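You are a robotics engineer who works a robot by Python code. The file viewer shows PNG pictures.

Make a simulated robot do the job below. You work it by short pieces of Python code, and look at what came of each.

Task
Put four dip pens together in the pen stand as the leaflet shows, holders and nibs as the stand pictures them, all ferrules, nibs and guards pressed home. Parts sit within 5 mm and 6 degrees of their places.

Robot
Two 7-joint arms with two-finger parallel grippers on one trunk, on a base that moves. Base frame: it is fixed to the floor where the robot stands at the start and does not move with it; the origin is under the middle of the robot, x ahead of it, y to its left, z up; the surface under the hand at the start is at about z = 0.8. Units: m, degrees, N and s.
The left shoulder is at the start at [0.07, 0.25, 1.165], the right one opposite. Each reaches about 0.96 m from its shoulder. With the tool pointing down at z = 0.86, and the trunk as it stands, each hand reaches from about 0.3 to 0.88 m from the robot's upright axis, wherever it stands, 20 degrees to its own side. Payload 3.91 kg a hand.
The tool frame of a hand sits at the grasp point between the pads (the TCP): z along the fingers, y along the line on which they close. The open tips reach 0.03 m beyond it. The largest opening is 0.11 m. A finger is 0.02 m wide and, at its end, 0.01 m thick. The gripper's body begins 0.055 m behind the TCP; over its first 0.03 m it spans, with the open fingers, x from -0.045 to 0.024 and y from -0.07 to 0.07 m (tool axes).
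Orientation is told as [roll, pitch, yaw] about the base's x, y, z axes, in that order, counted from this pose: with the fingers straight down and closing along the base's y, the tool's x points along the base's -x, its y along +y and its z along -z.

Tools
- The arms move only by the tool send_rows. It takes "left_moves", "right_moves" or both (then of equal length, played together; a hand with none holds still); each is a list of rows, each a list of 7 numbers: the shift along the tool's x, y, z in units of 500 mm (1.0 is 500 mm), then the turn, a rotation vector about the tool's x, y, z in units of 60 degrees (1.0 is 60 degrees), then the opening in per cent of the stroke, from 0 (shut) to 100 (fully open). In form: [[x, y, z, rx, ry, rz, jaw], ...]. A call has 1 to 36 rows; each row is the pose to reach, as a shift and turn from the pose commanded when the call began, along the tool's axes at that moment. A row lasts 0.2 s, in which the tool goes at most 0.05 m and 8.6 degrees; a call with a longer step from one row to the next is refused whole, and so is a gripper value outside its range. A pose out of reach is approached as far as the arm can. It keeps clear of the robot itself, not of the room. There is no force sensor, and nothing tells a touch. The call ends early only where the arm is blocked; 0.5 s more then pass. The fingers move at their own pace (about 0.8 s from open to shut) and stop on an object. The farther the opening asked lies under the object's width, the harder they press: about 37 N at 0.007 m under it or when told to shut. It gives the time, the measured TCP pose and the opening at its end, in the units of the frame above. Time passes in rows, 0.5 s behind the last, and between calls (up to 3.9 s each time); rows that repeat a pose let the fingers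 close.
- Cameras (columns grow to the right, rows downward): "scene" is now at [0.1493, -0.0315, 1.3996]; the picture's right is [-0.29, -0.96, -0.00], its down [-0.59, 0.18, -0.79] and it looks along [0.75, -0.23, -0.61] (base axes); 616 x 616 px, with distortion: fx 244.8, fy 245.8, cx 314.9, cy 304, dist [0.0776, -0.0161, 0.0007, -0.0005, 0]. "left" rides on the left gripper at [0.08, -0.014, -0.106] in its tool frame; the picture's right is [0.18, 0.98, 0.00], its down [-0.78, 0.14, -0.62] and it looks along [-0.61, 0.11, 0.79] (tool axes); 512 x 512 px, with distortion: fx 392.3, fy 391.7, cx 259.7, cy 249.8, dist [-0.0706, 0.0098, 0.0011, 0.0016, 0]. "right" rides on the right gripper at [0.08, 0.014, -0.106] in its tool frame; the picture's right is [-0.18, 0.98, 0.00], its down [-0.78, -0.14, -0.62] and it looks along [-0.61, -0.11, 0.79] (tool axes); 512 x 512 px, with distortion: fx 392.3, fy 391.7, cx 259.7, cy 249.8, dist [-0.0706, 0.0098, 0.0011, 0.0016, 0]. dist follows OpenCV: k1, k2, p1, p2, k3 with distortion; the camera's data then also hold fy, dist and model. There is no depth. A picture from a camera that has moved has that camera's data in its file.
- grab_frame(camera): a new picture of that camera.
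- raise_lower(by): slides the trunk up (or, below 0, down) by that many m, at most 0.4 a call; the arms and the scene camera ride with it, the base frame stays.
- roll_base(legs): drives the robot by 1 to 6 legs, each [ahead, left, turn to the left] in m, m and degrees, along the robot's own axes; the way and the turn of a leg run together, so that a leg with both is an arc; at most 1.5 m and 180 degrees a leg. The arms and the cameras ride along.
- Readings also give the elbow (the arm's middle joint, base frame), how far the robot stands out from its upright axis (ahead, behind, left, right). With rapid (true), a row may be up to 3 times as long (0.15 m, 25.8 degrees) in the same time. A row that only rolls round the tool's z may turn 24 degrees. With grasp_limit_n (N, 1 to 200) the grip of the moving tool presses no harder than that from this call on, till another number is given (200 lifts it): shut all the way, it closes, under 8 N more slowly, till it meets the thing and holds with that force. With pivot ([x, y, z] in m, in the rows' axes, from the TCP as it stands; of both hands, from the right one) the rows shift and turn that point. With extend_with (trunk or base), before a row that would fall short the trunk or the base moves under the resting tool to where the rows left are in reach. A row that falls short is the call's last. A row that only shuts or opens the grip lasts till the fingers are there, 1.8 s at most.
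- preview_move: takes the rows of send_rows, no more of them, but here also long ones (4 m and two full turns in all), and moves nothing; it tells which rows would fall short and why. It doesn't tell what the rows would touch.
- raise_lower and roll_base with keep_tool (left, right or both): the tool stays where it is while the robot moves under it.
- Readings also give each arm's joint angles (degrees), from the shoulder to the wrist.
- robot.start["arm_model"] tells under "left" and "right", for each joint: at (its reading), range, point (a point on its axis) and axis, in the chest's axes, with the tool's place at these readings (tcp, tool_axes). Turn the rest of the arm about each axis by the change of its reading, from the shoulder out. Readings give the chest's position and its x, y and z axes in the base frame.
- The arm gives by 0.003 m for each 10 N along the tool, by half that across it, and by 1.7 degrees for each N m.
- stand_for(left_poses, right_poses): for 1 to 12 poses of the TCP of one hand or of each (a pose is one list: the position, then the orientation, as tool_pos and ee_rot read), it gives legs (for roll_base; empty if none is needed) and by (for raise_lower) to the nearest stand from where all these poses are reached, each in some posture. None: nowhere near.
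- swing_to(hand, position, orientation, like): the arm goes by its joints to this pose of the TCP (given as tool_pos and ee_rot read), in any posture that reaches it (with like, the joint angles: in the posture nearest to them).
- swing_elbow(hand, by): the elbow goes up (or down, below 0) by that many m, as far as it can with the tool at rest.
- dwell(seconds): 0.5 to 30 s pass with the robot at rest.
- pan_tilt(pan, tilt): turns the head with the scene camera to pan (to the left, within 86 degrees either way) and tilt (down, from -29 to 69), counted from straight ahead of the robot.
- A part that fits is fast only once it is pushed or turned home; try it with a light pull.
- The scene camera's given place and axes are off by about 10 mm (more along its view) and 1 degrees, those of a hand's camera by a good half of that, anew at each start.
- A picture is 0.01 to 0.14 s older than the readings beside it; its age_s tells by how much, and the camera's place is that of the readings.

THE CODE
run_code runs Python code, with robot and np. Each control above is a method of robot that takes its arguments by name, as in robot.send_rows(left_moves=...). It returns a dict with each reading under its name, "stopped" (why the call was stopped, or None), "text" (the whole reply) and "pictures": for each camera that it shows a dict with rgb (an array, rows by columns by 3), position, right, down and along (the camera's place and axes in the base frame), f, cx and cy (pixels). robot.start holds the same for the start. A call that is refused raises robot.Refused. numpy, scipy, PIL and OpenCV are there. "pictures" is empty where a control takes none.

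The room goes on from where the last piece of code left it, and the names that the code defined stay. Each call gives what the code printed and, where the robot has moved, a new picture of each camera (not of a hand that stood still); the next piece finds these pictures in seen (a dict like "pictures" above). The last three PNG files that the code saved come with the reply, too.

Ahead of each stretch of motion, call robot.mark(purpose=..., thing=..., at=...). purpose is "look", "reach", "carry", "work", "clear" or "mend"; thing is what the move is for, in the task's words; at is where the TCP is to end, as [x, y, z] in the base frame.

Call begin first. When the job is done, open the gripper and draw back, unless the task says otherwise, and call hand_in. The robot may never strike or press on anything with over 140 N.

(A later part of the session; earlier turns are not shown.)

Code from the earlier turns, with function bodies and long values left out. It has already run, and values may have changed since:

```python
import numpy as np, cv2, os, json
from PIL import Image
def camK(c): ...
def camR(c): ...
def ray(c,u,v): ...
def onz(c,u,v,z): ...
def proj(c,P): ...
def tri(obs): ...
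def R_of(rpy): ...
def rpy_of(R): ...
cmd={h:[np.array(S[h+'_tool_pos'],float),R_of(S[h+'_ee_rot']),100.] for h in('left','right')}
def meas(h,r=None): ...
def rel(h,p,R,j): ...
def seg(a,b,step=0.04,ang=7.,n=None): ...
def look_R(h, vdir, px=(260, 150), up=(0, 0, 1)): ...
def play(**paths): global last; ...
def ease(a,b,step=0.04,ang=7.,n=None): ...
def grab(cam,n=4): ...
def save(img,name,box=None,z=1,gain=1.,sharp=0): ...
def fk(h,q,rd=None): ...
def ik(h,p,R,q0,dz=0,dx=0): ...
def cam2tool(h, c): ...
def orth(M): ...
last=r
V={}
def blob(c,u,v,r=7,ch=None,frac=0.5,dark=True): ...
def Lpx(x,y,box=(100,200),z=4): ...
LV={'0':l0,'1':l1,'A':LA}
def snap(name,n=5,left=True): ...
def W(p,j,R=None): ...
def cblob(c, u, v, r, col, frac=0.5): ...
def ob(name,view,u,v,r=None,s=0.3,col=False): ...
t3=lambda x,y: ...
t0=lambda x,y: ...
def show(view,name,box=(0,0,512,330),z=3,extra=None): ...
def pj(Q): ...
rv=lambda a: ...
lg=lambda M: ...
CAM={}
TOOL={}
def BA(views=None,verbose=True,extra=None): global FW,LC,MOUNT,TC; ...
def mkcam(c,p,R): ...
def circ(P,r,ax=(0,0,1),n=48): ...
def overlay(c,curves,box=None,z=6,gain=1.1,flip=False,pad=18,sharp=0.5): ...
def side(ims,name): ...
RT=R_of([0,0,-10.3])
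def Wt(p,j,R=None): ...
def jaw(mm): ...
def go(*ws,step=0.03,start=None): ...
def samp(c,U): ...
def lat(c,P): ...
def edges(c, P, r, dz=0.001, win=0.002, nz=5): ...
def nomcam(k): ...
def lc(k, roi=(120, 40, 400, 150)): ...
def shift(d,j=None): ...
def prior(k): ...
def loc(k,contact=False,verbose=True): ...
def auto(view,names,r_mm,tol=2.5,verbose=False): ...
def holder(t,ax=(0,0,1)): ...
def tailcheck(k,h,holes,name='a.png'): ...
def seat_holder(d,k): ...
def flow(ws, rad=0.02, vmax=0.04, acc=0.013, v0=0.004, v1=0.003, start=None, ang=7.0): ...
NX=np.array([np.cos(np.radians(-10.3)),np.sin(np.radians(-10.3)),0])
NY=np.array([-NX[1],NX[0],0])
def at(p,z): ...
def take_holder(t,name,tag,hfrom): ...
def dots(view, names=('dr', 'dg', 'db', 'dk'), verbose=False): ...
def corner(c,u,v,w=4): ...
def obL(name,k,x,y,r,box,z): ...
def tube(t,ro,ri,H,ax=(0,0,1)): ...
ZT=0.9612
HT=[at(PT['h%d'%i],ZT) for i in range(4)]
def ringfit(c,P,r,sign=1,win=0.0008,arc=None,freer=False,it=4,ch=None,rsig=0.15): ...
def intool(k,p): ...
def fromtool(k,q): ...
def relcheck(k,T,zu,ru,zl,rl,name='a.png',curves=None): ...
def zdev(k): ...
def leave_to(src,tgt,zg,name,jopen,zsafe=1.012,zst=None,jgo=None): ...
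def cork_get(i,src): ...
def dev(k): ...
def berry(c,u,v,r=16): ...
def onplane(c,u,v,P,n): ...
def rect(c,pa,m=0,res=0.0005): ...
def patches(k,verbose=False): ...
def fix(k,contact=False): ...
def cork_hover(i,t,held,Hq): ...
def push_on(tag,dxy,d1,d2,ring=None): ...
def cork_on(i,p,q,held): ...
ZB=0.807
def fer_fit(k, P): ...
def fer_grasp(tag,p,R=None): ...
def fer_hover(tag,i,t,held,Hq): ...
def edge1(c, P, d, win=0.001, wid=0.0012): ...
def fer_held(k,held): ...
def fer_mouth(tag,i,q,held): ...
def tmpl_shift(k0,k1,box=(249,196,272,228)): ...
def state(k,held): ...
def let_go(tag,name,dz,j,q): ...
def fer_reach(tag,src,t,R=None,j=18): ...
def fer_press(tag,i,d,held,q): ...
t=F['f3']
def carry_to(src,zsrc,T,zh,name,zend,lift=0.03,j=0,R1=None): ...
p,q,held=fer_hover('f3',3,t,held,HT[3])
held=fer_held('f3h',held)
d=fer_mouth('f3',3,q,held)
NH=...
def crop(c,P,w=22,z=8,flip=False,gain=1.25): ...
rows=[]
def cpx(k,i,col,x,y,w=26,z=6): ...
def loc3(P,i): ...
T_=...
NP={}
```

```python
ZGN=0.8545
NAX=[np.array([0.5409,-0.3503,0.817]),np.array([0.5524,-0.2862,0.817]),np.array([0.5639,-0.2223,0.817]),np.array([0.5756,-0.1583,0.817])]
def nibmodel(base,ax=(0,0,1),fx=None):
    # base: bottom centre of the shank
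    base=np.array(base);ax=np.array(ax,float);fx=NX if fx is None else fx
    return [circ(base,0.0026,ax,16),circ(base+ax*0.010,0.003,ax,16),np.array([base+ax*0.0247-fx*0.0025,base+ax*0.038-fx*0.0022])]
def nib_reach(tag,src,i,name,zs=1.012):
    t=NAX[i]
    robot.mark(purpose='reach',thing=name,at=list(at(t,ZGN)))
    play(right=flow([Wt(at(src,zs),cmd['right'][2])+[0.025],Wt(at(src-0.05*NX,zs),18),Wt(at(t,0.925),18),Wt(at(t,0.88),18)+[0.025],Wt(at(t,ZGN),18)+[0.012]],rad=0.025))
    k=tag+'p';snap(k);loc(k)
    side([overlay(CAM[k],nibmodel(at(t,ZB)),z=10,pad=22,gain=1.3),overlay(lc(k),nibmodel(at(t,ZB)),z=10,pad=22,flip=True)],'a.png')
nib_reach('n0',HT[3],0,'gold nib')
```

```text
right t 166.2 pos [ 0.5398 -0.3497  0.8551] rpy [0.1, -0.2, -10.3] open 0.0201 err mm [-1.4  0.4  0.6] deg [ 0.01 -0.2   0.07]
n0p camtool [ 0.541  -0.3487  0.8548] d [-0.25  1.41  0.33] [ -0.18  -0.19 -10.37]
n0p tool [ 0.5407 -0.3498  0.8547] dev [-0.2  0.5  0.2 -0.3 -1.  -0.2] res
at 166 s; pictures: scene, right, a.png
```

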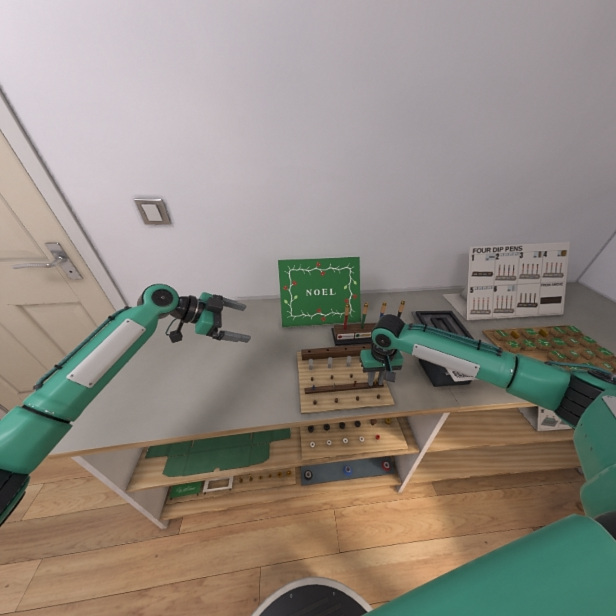

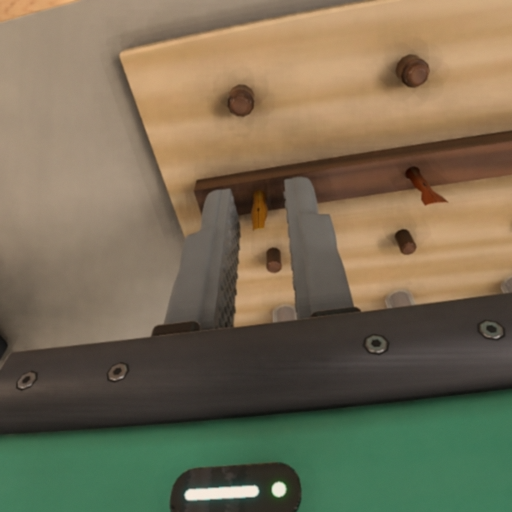

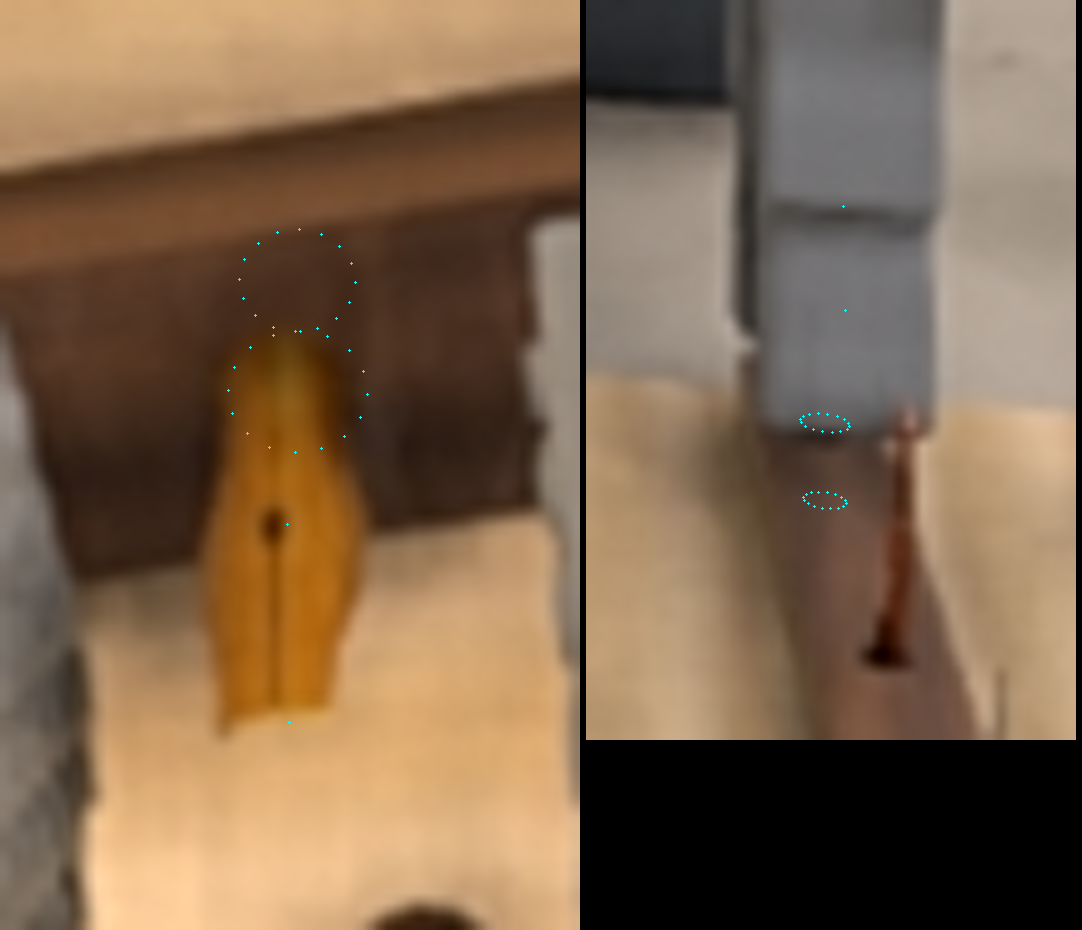

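```python
def breather(k,u=None,v=None,zt=None):
    c=CAM[k]
    if u is None: u,v=proj(c,fromtool(k,[0.0025,-0.0002,ZGN-0.8317]))[0]
    g=cv2.GaussianBlur(c['rgb'].mean(2).astype(np.float32),(0,0),0.7);g=g-cv2.GaussianBlur(g,(0,0),2.0)
    u0,v0=int(round(u)),int(round(v));w=g[v0-4:v0+5,u0-4:u0+5];j,i=np.unravel_index(w.argmin(),w.shape);j+=v0-4;i+=u0-4
    f=lambda a,b,c_:0.5*(a-c_)/(a-2*b+c_)
    return i+f(g[j,i-1],g[j,i],g[j,i+1]),j+f(g[j-1,i],g[j,i],g[j+1,i])
def nib_close(tag):
    k=tag+'p';b=breather(k);q=intool(k,onz(CAM[k],*b,0.8317));print('breather',b,'in tool',q*1e3)
    dy=q[1]*1e3+0.18;c=RT@np.array([0,dy,0])
    if abs(dy)>0.25:
        play(right=[shift(c)]);k=tag+'q';snap(k);loc(k);b=breather(k);q=intool(k,onz(CAM[k],*b,0.8317));print('breather',b,'in tool',q*1e3)
    play(right=[shift([0,0,0],0)],grasp_limit_n=22)
    k2=tag+'g';snap(k2);loc(k2)
    side([overlay(V[x],[],box=(235,175,288,245),z=11,gain=1.5) for x in(k,k2)],'a.png')
    return q
qb=nib_close('n0')
```

```text
breather (np.float64(257.85482481122017), np.float64(209.2033616155386)) in tool [ 2.2745 -0.9916 22.9763]
right t 166.6 pos [ 0.5406 -0.351   0.8559] rpy [0.1, -0.2, -10.3] open 0.0201 err mm [-0.5 -0.1  1.4] deg [ 0.01 -0.2   0.07]
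n0q camtool [ 0.5407 -0.3503  0.8554] d [-0.4   0.6   0.96] [ -0.1   -0.16 -10.49]
n0q tool [ 0.5407 -0.3509  0.855 ] dev [-0.   0.2  0.5 -0.2 -0.9 -0.5] res 
breather (np.float64(262.1126040071249), np.float64(209.1296208947897)) in tool [ 1.8255  0.65   23.2741]
right t 168.1 pos [ 0.5409 -0.3509  0.8561] rpy [-0.1, 0.3, -10.4] open 0.0045 err mm [-0.2 -0.   1.6] deg [-0.1   0.33 -0.03]
n0g camtool [ 0.5411 -0.3511  0.8556] d [ 0.05 -0.24  1.12] [ -0.15   0.17 -10.39]
n0g tool [ 0.5409 -0.3511  0.8551] dev [ 0.1  0.   0.6 -0.4  1.3 -0.5] res
at 168 s; pictures: scene, right, a.png
```

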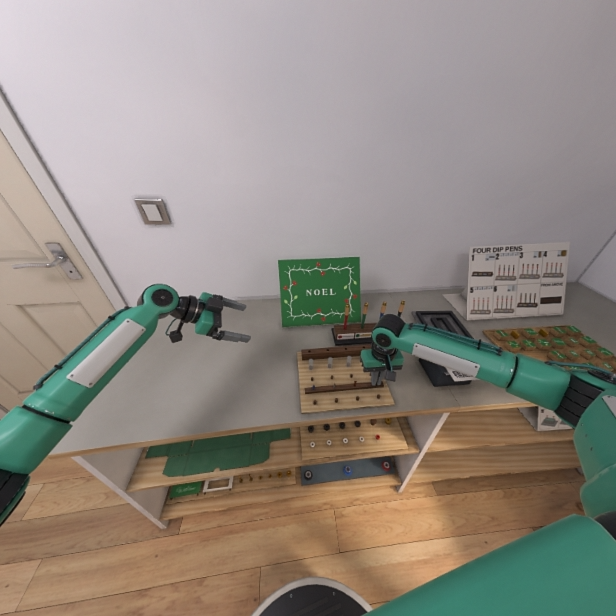

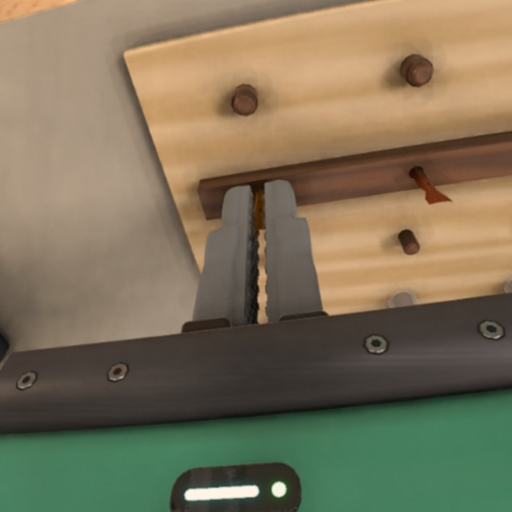

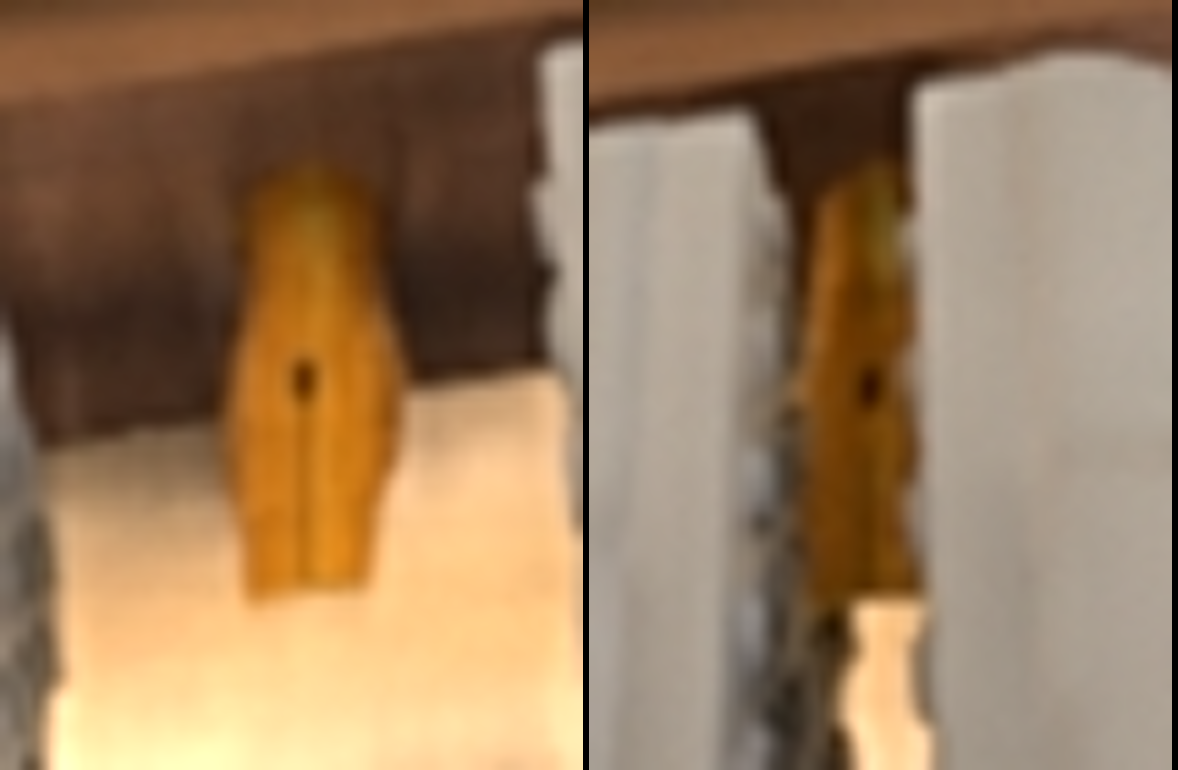

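```python
def nib_hover(tag,i,ni,name):
    k=tag+'g';b=breather(k);q=intool(k,onz(CAM[k],*b,0.8317));print('breather in tool',q*1e3)
    held=np.array([q[0]-0.0025,-0.00018,TOOL[k][0][2]-ZB])
    T=HT[i]-RT@np.array([held[0],held[1],0]);zh=ZT+0.016+held[2]
    carry_to(NAX[ni],ZGN,T,zh,name,0.998,lift=0.018)
    k=tag+'h';snap(k);fix(k);print('breather now',breather(k),'was',b,last['right_opening'])
    q,r_,e2=ringfit(CAM[k],HT[i],0.003,win=0.0011);print('socket',(q-HT[i])*1e3,e2)
    p=fromtool(k,held);print('nib foot',(p-HT[i])*1e3)
    cv_=nibmodel(p)+[circ(q,0.003,n=16),circ(q,0.0058,n=24)]
    side([overlay(CAM[k],cv_,z=11,gain=1.3,pad=12),overlay(lc(k),cv_,z=14,flip=True,pad=12)],'a.png')
    return p,q,held
p,q,held=nib_hover('n0',1,0,'gold nib')
```

```text
breather in tool [ 1.6478 -0.1497 23.3539]
right t 171.2 pos [ 0.7631 -0.4097  1.0262] rpy [-0.2, 0.1, -10.3] open 0.0045 err mm [ 1.  -0.4  1. ] deg [-0.24  0.15  0.07]
n0h camtool [ 0.7631 -0.4085  1.0262] d [1.04 0.77 0.94] [ -0.2   -0.15 -10.24]
n0h tool [ 0.7623 -0.4098  1.0259] dev [ 0.39 -0.72  0.63] [-2.9  0.4  0.1] n 16 rms px 0.12
breather now (np.float64(263.4155659377575), np.float64(221.0177698135376)) was (np.float64(260.21373154222965), np.float64(209.6981617808342)) 0.0045
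socket [ 0.3572 -0.4501  0.    ] 0.0931852120941741
nib foot [ 0.3688 -0.8578 16.6336]
at 171 s; pictures: scene, right, a.png
```

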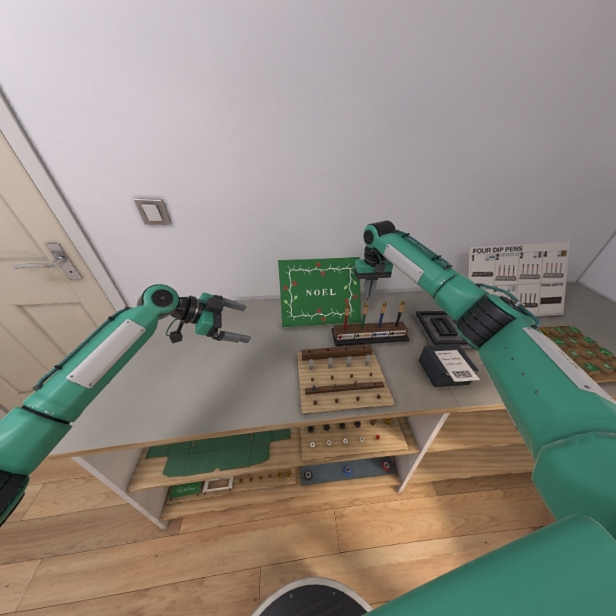

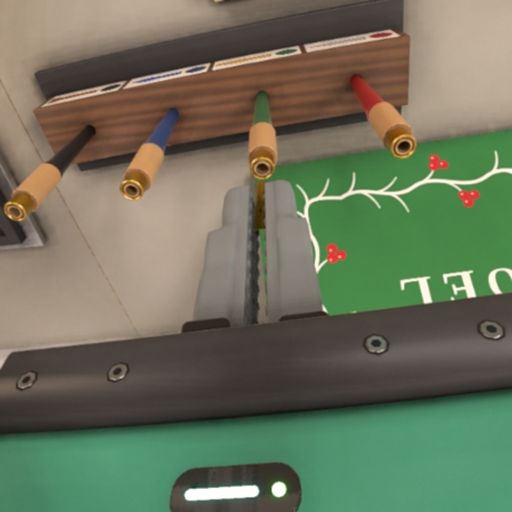

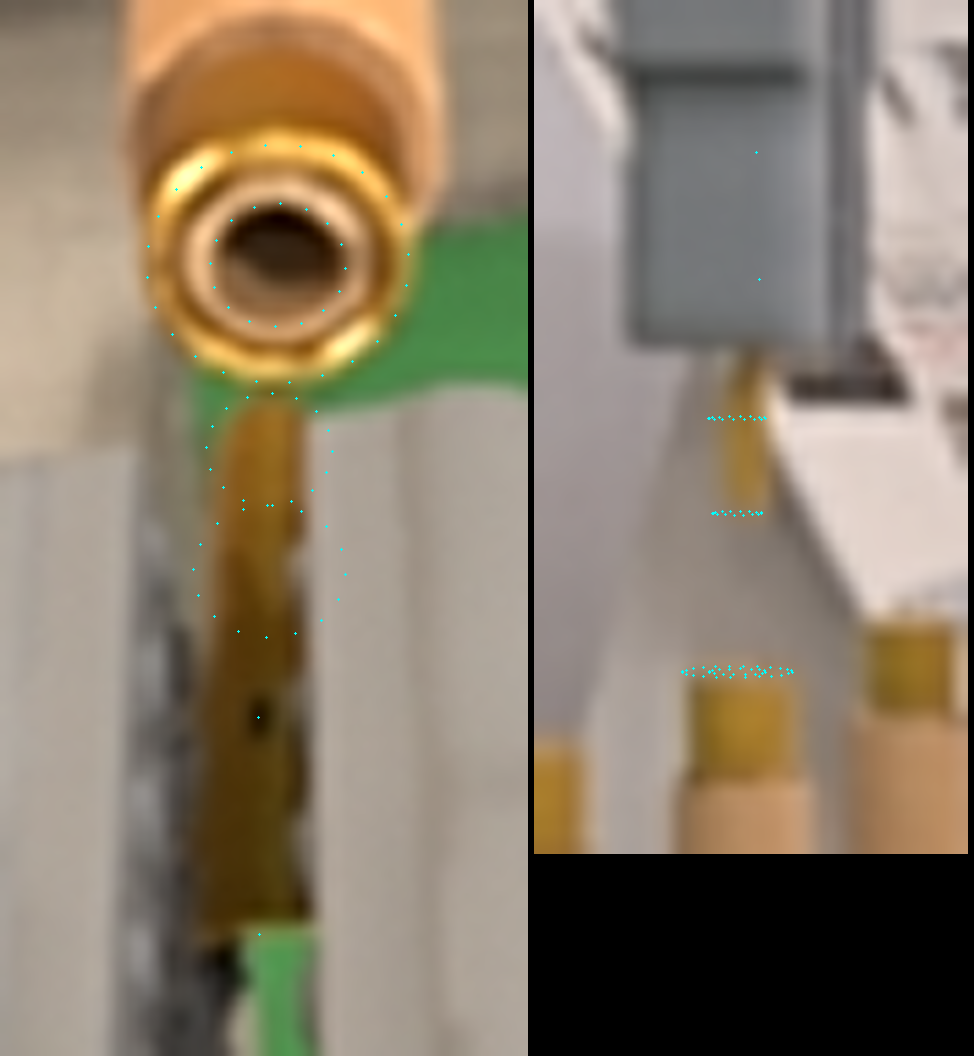

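```python
def nib_mouth(tag,i,q,held):
    k=tag+'h';p=fromtool(k,held);d=(q-p+0.3*dev(k))*1e3
    play(right=flow([shift([d[0],d[1],-(p[2]-ZT)*1e3+2.0])],vmax=0.010))
    k=tag+'i';snap(k);fix(k)
    p=fromtool(k,held);d=(q-p)*1e3;print('to go',d)
    L=lc(k);print('L nib',[edges(L,at(q,z),0.0022,0.0015,0.0025) for z in(0.967,0.972)],'ferrule',[edges(L,at(q,z),0.0058,0.001,0.0025) for z in(0.954,0.957)])
    cv_=nibmodel(p)+[circ(q,0.003,n=16),circ(at(q,0.9603),0.0058,n=24)]
    side([overlay(CAM[k],cv_,z=12,gain=1.3,pad=12),overlay(L,cv_,z=16,flip=True,pad=10)],'a.png')
    return d
d=nib_mouth('n0',1,q,held)
```

```text
right t 172.1 pos [ 0.7618 -0.4096  1.0107] rpy [-0.2, 0.0, -10.3] open 0.0045 err mm [-0.4 -0.5  0.1] deg [-0.25  0.05  0.07]
n0i camtool [ 0.7628 -0.4088  1.009 ] d [ 0.59  0.3  -1.59] [ -0.3   -0.16 -10.31]
n0i tool [ 0.7626 -0.4094  1.0105] dev [ 0.63 -0.47 -0.08] [-2.5 -0.5 -0.1] n 16 rms px 0.11
to go [-0.3969 -0.0306 -1.2872]
L nib [(np.float64(-0.42), np.float64(1.9)), (np.float64(-0.45), np.float64(2.03))] ferrule [(np.float64(-0.21), np.float64(5.4)), (np.float64(-0.39), np.float64(5.56))]
at 172 s; pictures: scene, right, a.png
```

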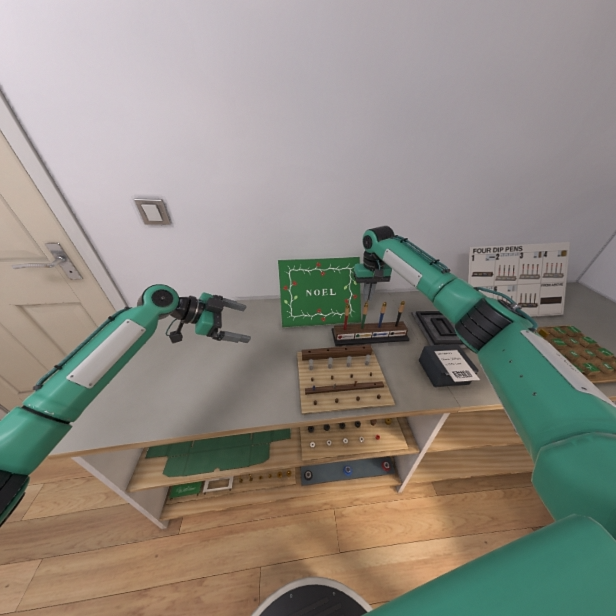

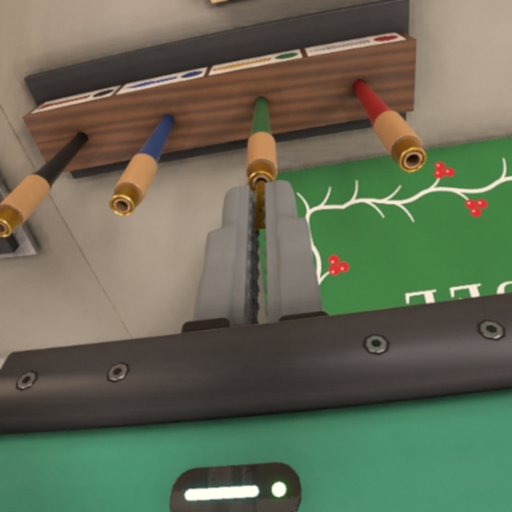

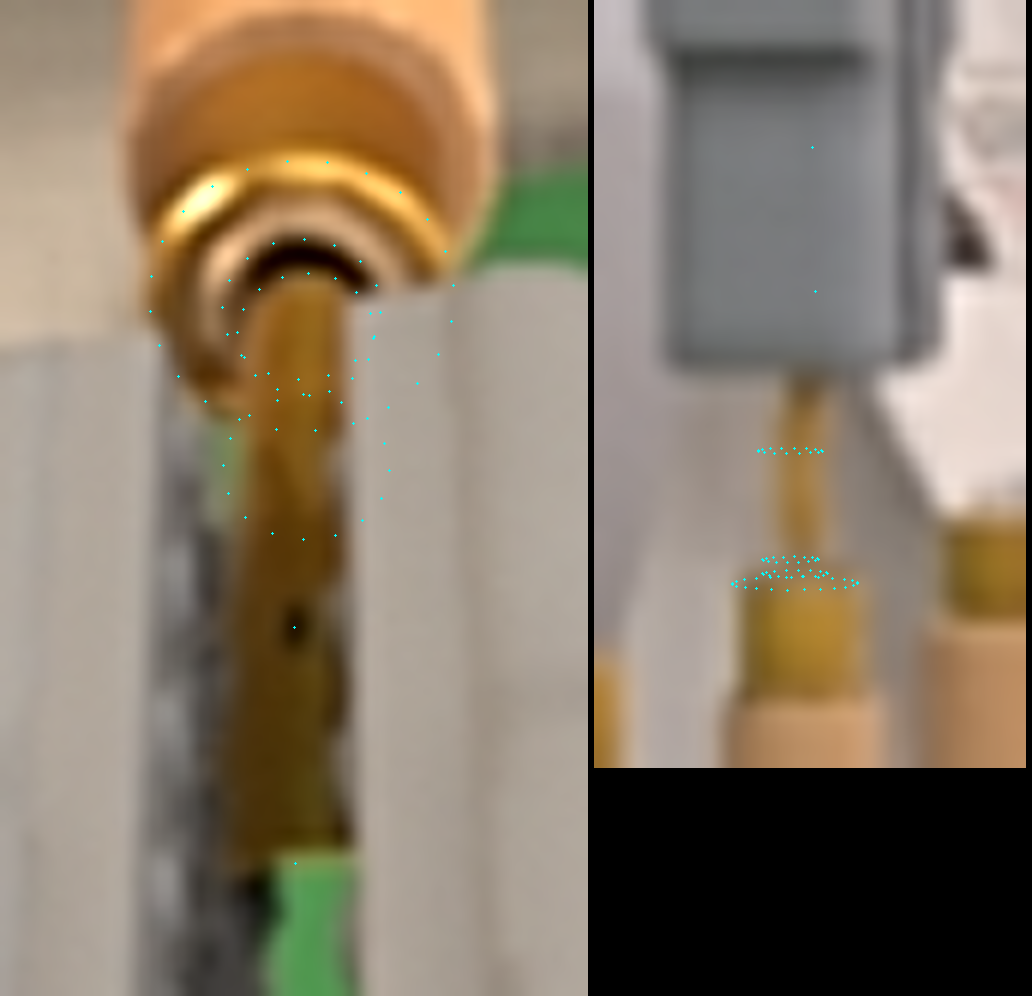

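```python
def nstate(k,held,k0):
    snap(k);fix(k,True);p=fromtool(k,held);print('   foot depth mm',round((ZT-p[2])*1e3,1),'xy',p[:2],'nib in picture',tmpl_shift(k0,k,(255,202,266,232)))
c=[-0.3,0]
play(right=[shift(c+[-0.3])]+flow([shift(c+[-6])],vmax=0.003,start=shift(c+[-0.3])))
nstate('n0s1',held,'n0i')
if dev('n0s1')[2]<0.0015 and abs(tmpl_shift('n0i','n0s1',(255,202,266,232))[1])<1:
    play(right=flow([shift([0,0,-6])],vmax=0.003));nstate('n0s2',held,'n0i')
ks=[k for k in('n0i','n0s1','n0s2') if k in V]
side([overlay(V[k],[],box=(235,160,290,240),z=7,gain=1.4) for k in ks]+[overlay(LV[ks[-1]],[],box=(245,150,290,205),z=10,flip=True)],'a.png')
```

```text
right t 173.1 pos [ 0.7617 -0.4099  1.0042] rpy [-0.2, 0.0, -10.3] open 0.0045 err mm [-0.2 -0.8 -0.4] deg [-0.25  0.05  0.07]
n0s1 camtool [ 0.7618 -0.4092  1.004 ] d [-0.13 -0.13 -0.57] [ -0.32  -0.1  -10.32]
n0s1 tool [ 0.7619 -0.4096  1.0042] dev [ 0.24 -0.72 -0.43] [-3.9 -0.7 -0.6] n 15 rms px 0.08
   foot depth mm 5.1 xy [ 0.7628 -0.4101] nib in picture (np.float64(0.0), np.float64(0.0), 1.0)
right t 173.8 pos [ 0.7626 -0.4083  1.    ] rpy [-0.2, 0.0, -10.3] open 0.0045 err mm [0.7 0.8 1.4] deg [-0.25  0.05  0.07]
n0s2 camtool [ 0.7628 -0.4078  0.9994] d [0.86 1.27 0.8 ] [ -0.32  -0.15 -10.32]
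n0s2 tool [ 0.7621 -0.4086  0.9996] dev [0.37 0.29 0.99] [-4.5 -0.2 -0.5] n 14 rms px 0.09
   foot depth mm 9.6 xy [ 0.7629 -0.4092] nib in picture (np.float64(0.0), np.float64(0.0), 0.99)
at 174 s; pictures: scene, right, a.png
```

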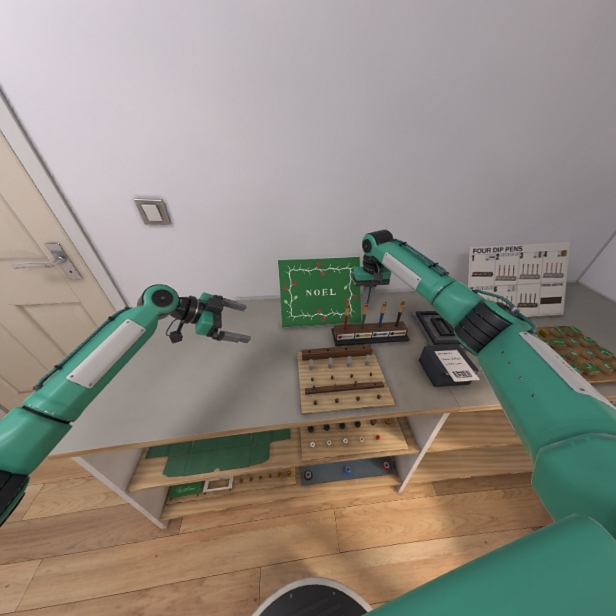

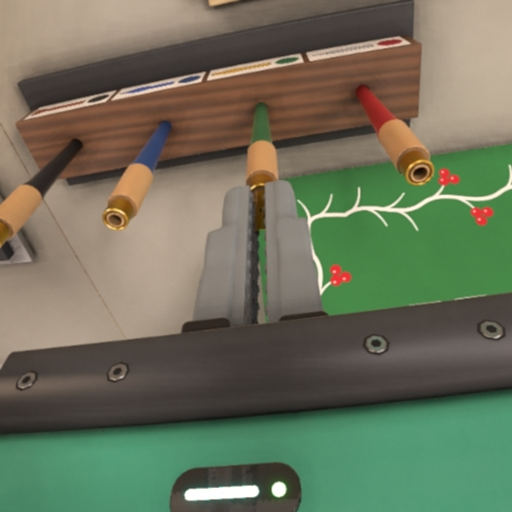

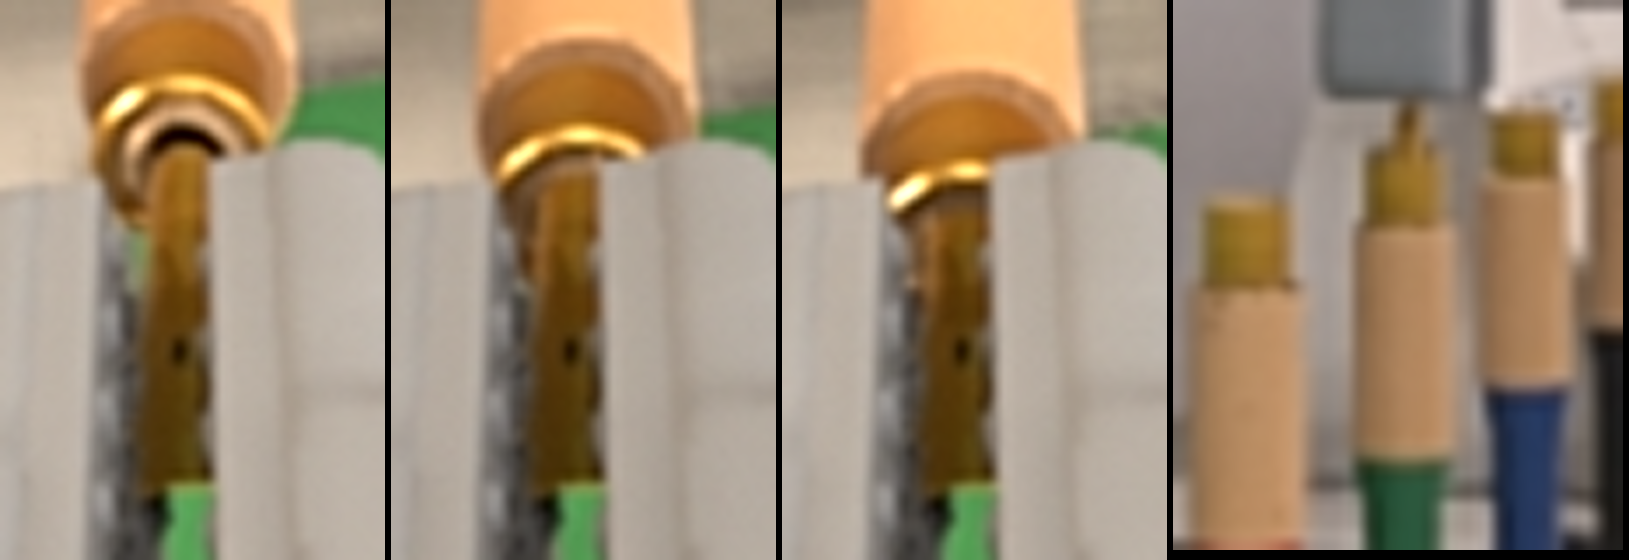

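```python
robot.mark(purpose='work',thing='gold nib',at=list(at(HT[1],0.998)))
play(right=flow([shift([0,0,-3])],vmax=0.003));nstate('n0s3',held,'n0i')
if abs(tmpl_shift('n0i','n0s3',(255,202,266,232))[1])<1:
    play(right=flow([shift([0,0,-2.5])],vmax=0.003));nstate('n0s4',held,'n0i')
ks=[k for k in('n0s2','n0s3','n0s4') if k in V]
side([overlay(V[k],[],box=(235,160,290,240),z=7,gain=1.4) for k in ks]+[overlay(LV[ks[-1]],[],box=(245,150,290,205),z=10,flip=True)],'a.png')
```

```text
right t 174.5 pos [ 0.7627 -0.4092  0.9996] rpy [-0.1, -0.2, -10.3] open 0.0045 err mm [ 0.8 -0.1  4. ] deg [-0.19 -0.17  0.07]
n0s3 camtool [ 0.763  -0.41    0.9979] d [ 1.08 -0.88  2.32] [ -0.23  -0.32 -10.37]
n0s3 tool [ 0.762  -0.4091  0.9988] dev [ 0.29 -0.21  3.19] [-2.7 -2.4 -0.8] n 11 rms px 0.1
   foot depth mm 10.4 xy [ 0.7629 -0.4096] nib in picture (np.float64(0.0), np.float64(0.0), 0.99)
right t 175.0 pos [ 0.7613 -0.4094  0.9992] rpy [-0.1, -0.3, -10.3] open 0.0045 err mm [-0.6 -0.3  6.1] deg [-0.21 -0.26  0.07]
n0s4 camtool [ 0.7619 -0.4076  0.9983] d [0.02 1.47 5.2 ] [ -0.19  -0.39 -10.35]
n0s4 tool [ 0.7617 -0.4084  0.9986] dev [-0.02  0.54  5.5 ] [-3.1 -5.2 -0.4] n 14 rms px 0.09
   foot depth mm 10.6 xy [ 0.7627 -0.4089] nib in picture (np.float64(0.0), np.float64(0.0), 0.99)
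at 175 s; pictures: scene, a.png
```

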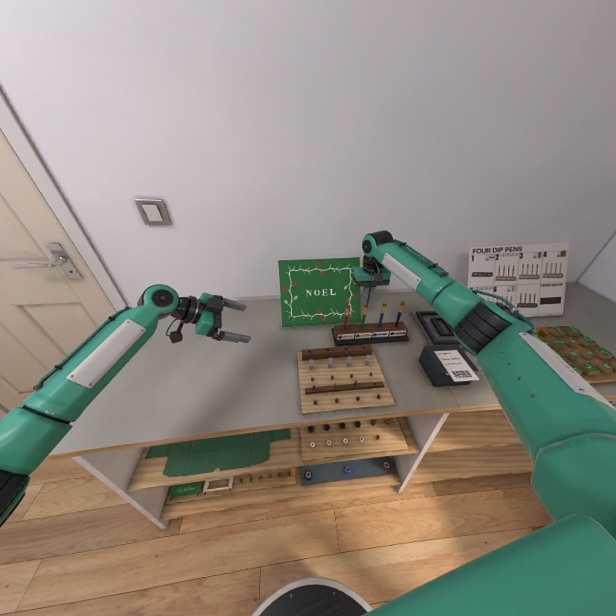

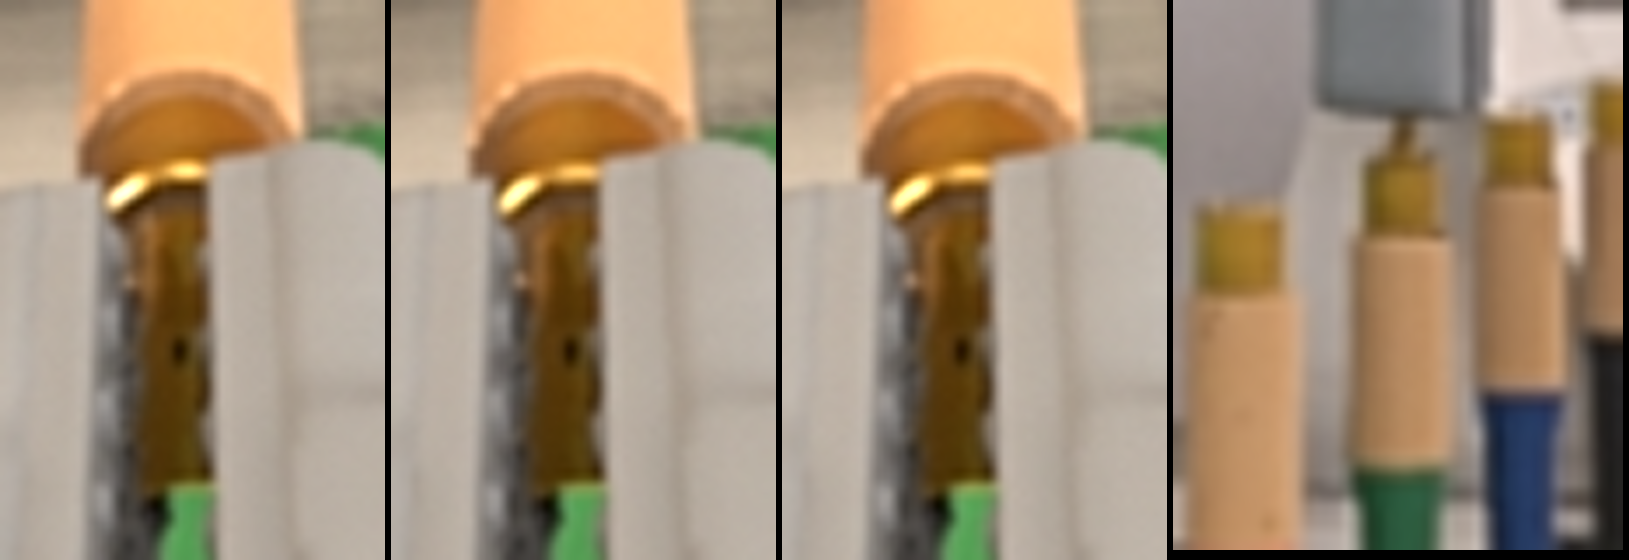

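```python
play(right=flow([shift([0,0,8.5])],vmax=0.005));nstate('n0s5',held,'n0i')
print('pen in picture',tmpl_shift('n0s4','n0s5',(250,160,274,186)))
ks=['n0s4','n0s5']
side([overlay(V[k],[],box=(235,160,290,240),z=7,gain=1.4) for k in ks]+[overlay(LV[k],[],box=(230,120,300,205),z=7,flip=True) for k in ks],'a.png')
```

```text
right t 175.8 pos [ 0.7614 -0.4091  1.0017] rpy [-0.2, -0.1, -10.3] open 0.0045 err mm [-0.5 -0.   0.1] deg [-0.27 -0.05  0.07]
n0s5 camtool [ 0.7625 -0.4089  1.002 ] d [0.64 0.2  0.44] [ -0.25  -0.12 -10.31]
n0s5 tool [ 0.7623 -0.409   1.0017] dev [ 0.64 -0.06  0.09] [-4.  -1.3 -0.8] n 15 rms px 0.08
   foot depth mm 7.5 xy [ 0.7632 -0.4095] nib in picture (np.float64(0.0), np.float64(0.0), 0.99)
pen in picture (np.float64(0.0), np.float64(0.0), 1.0)
at 176 s; pictures: scene, right, a.png
```

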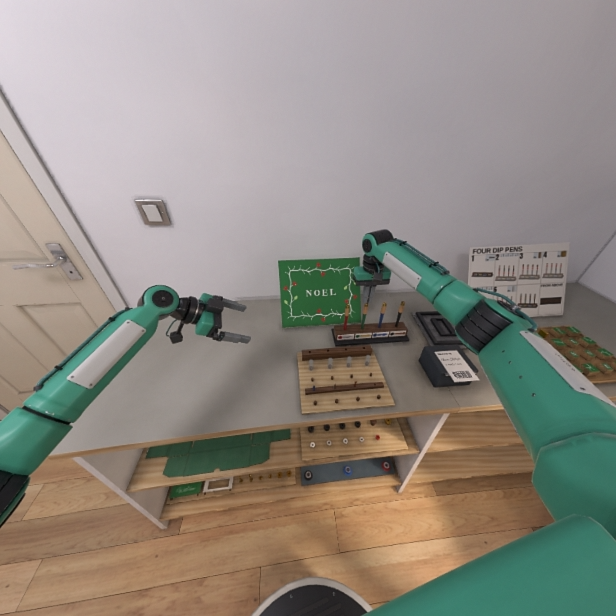

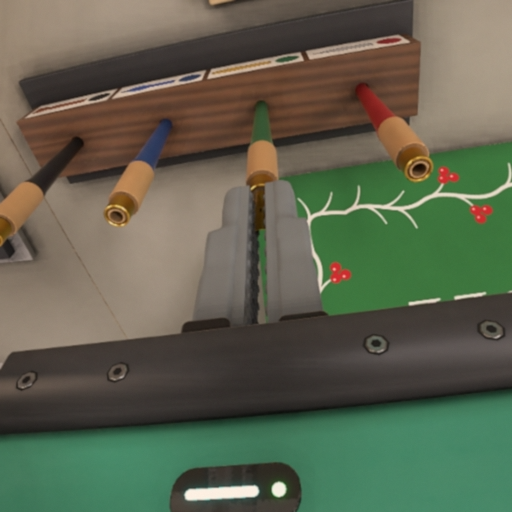

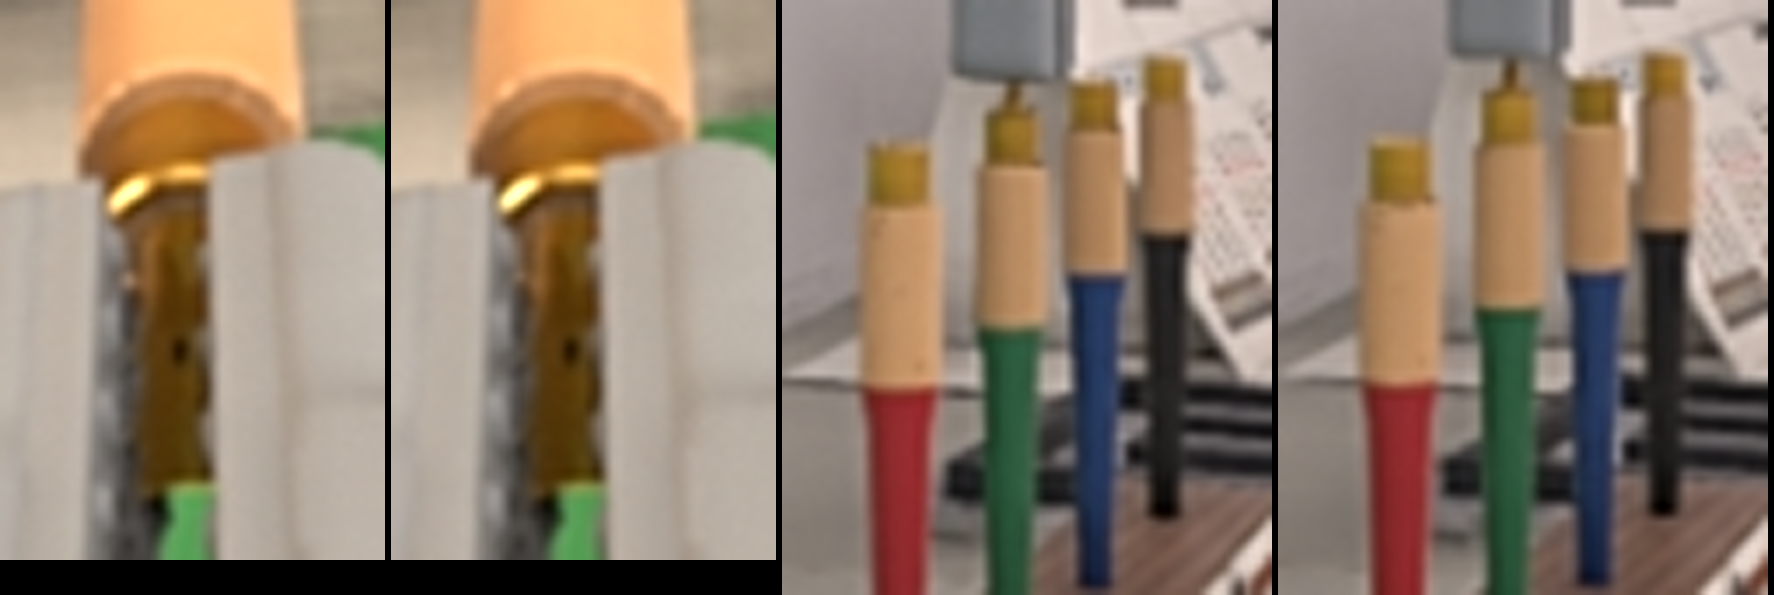

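```python
let_go('n0','gold nib',-3.1,18,HT[1])
side([overlay(V['n0r'],[],box=(235,160,290,240),z=8,gain=1.3)],'b.png')
nib_reach('n1',HT[1],1,'copper nib',zs=1.03)
k='n1p';b=breather(k);print(b,intool(k,onz(CAM[k],*b,0.8317))*1e3)
```

```text
right t 176.6 pos [ 0.7628 -0.4106  0.9994] rpy [-0.1, 0.0, -10.2] open 0.0195 err mm [ 0.9 -1.5  0.9] deg [-0.15  0.03  0.17]
n0r camtool [ 0.7617 -0.4089  0.9987] d [-0.18  0.2   0.22] [ -0.32  -0.02 -10.31]
n0r tool [ 0.7619 -0.4096  0.9989] dev [ 0.17 -0.64  0.37] [-1.6  0.2 -0.1] n 14 rms px 0.07
right t 180.0 pos [ 0.5527 -0.2866  0.8541] rpy [-0.2, 0.1, -10.2] open 0.0195 err mm [-0.1 -0.6 -0.4] deg [-0.24  0.15  0.17]
n1p camtool [ 0.5535 -0.2854  0.8555] d [0.73 0.6  0.98] [ -0.28   0.03 -10.38]
n1p tool [ 0.5527 -0.2861  0.8546] dev [ 0.3  0.1  0.1 -1.2  0.6  0.1] res 
(np.float64(263.1941810399294), np.float64(213.23161244392395)) [ 0.051   0.7775 22.9415]
at 180 s; pictures: scene, right, b.png, a.png
```

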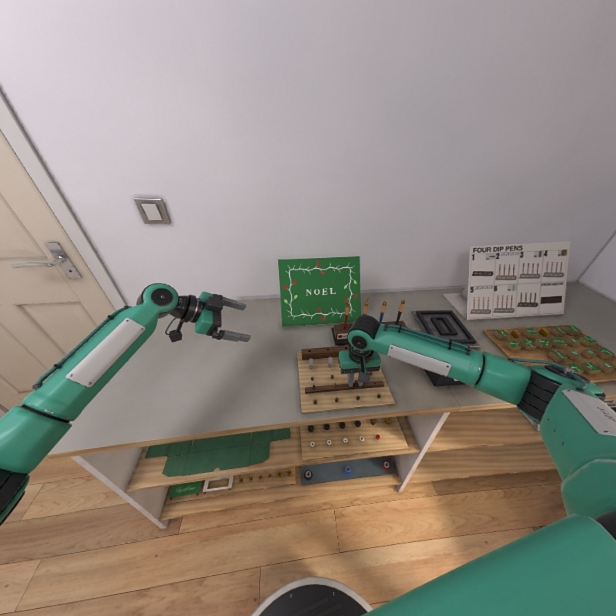

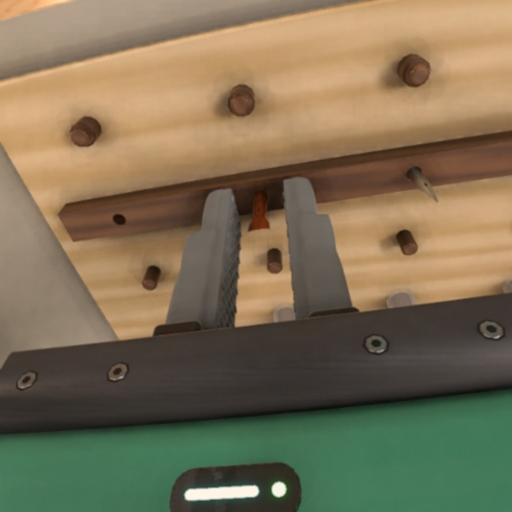

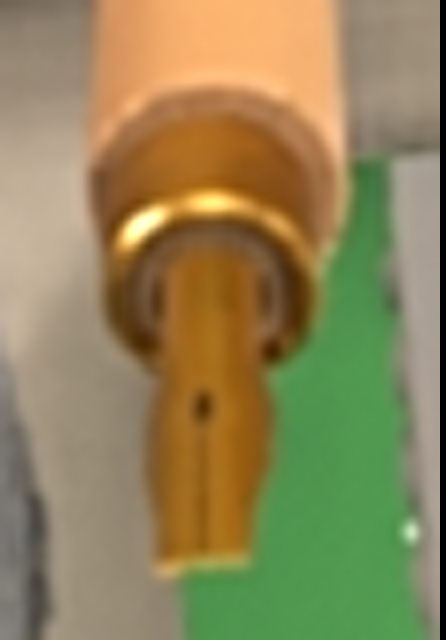

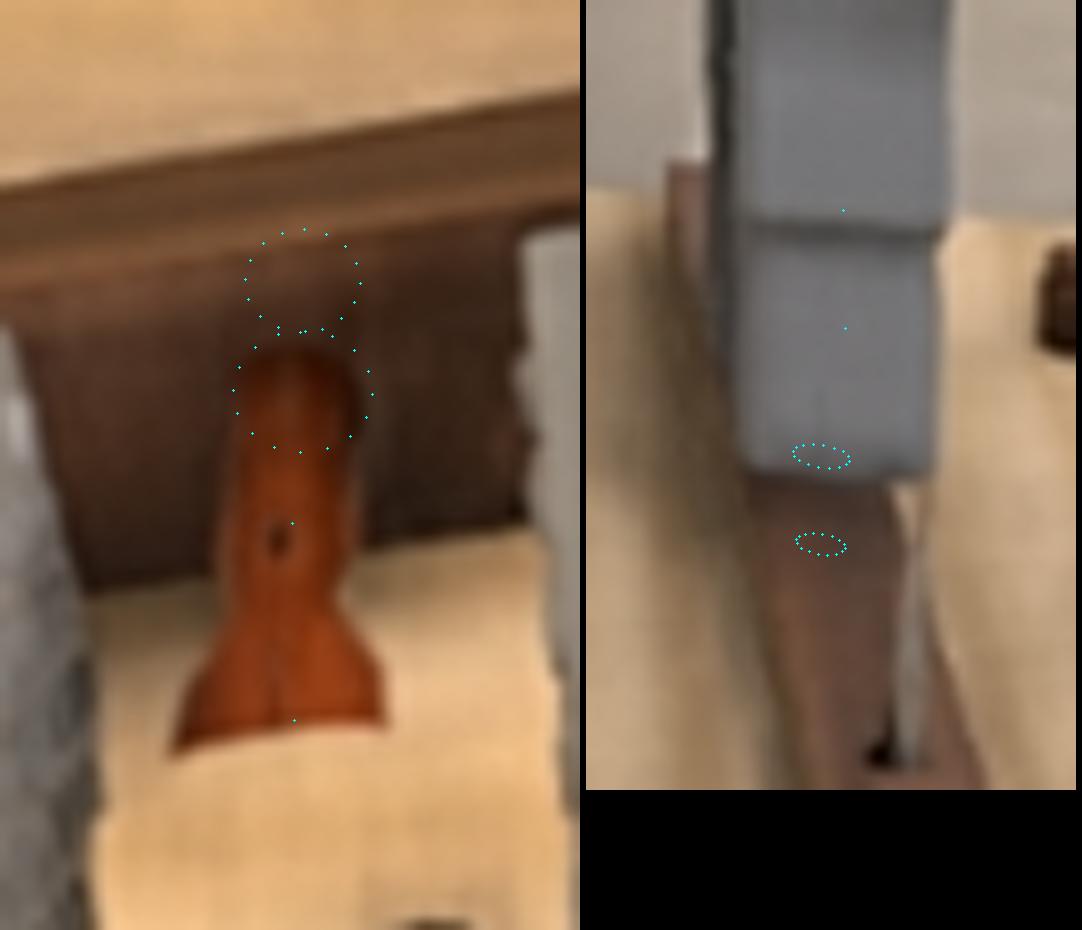

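```python
def breather(k,u=259.5,v=209.5):
    c=CAM[k];g=np.log(c['rgb'].mean(2).astype(np.float32)+8);g=cv2.GaussianBlur(g,(0,0),0.9)
    gxx=cv2.Sobel(g,cv2.CV_32F,2,0,ksize=1);gyy=cv2.Sobel(g,cv2.CV_32F,0,2,ksize=1)
    r=np.clip(gxx,0,None)*np.clip(gyy,0,None)
    u0,v0=int(round(u)),int(round(v));w=r[v0-4:v0+5,u0-3:u0+4];j,i=np.unravel_index(w.argmax(),w.shape);j+=v0-4;i+=u0-3
    W_=r[j-1:j+2,i-1:i+2]**0.5;W_=W_-W_.min()
    return i+(W_.sum(0)@[-1,0,1])/W_.sum(),j+(W_.sum(1)@[-1,0,1])/W_.sum()
for k in('n0p','n0q','n0g','n0h','n1p'): print(k,np.round(breather(k),2))
def nib_close(tag):
    k=tag+'p';b=breather(k);q=intool(k,onz(CAM[k],*b,0.8317));print('breather',b,'in tool',q*1e3)
    dy=q[1]*1e3+0.18;c=RT@np.array([0,dy*0.65,0]);assert abs(dy)<1.5
    play(right=([shift(c)] if abs(dy)>0.3 else [])+[shift(c if abs(dy)>0.3 else [0,0,0],0)],grasp_limit_n=22)
    k2=tag+'g';snap(k2);loc(k2);assert last['right_opening']>0.003
    side([overlay(V[x],[],box=(235,175,288,245),z=9,gain=1.5) for x in(k,k2)],'b.png')
nib_close('n1')
p,q,held=nib_hover('n1',3,1,'copper nib')
```

```text
n0p [257.71 209.1 ]
n0q [262.25 209.03]
n0g [260.15 209.78]
n0h [260.22 209.74]
n1p [258.43 209.62]
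breather (np.float64(258.428264229976), np.float64(209.62090242610284)) in tool [ 2.0615 -0.7983 22.9443]
right t 180.9 pos [ 0.5526 -0.2869  0.8542] rpy [-0.2, 0.1, -10.3] open 0.0074 err mm [-0.1 -0.5 -0.3] deg [-0.24  0.15  0.07]
n1g camtool [ 0.5527 -0.2858  0.8554] d [0.03 0.54 0.81] [ -0.17   0.14 -10.22]
n1g tool [ 0.5525 -0.2865  0.8546] dev [ 0.1  0.1  0.1 -0.9  0.8  0.2] res 
breather in tool [ 2.0529 -0.4471 22.9315]
right t 185.2 pos [ 0.7376 -0.5437  1.0259] rpy [-0.2, 0.0, -10.3] open 0.0074 err mm [-0.6 -0.6  1.2] deg [-0.25  0.05  0.07]
n1h camtool [ 0.7384 -0.5418  1.0253] d [0.19 1.36 0.59] [ -0.14   0.06 -10.27]
n1h tool [ 0.7376 -0.543   1.0249] dev [-0.51 -0.03  0.12] [-1.3  1.   0.3] n 10 rms px 0.09
breather now (np.float64(259.3880317782498), np.float64(209.72391097022225)) was (np.float64(259.30113011318934), np.float64(209.52320853692126)) 0.0074
socket [-0.0105 -0.0918  0.    ] 0.11635682449811263
nib foot [-0.5591 -0.0895 16.117 ]
at 185 s; pictures: scene, right, b.png, a.png
```

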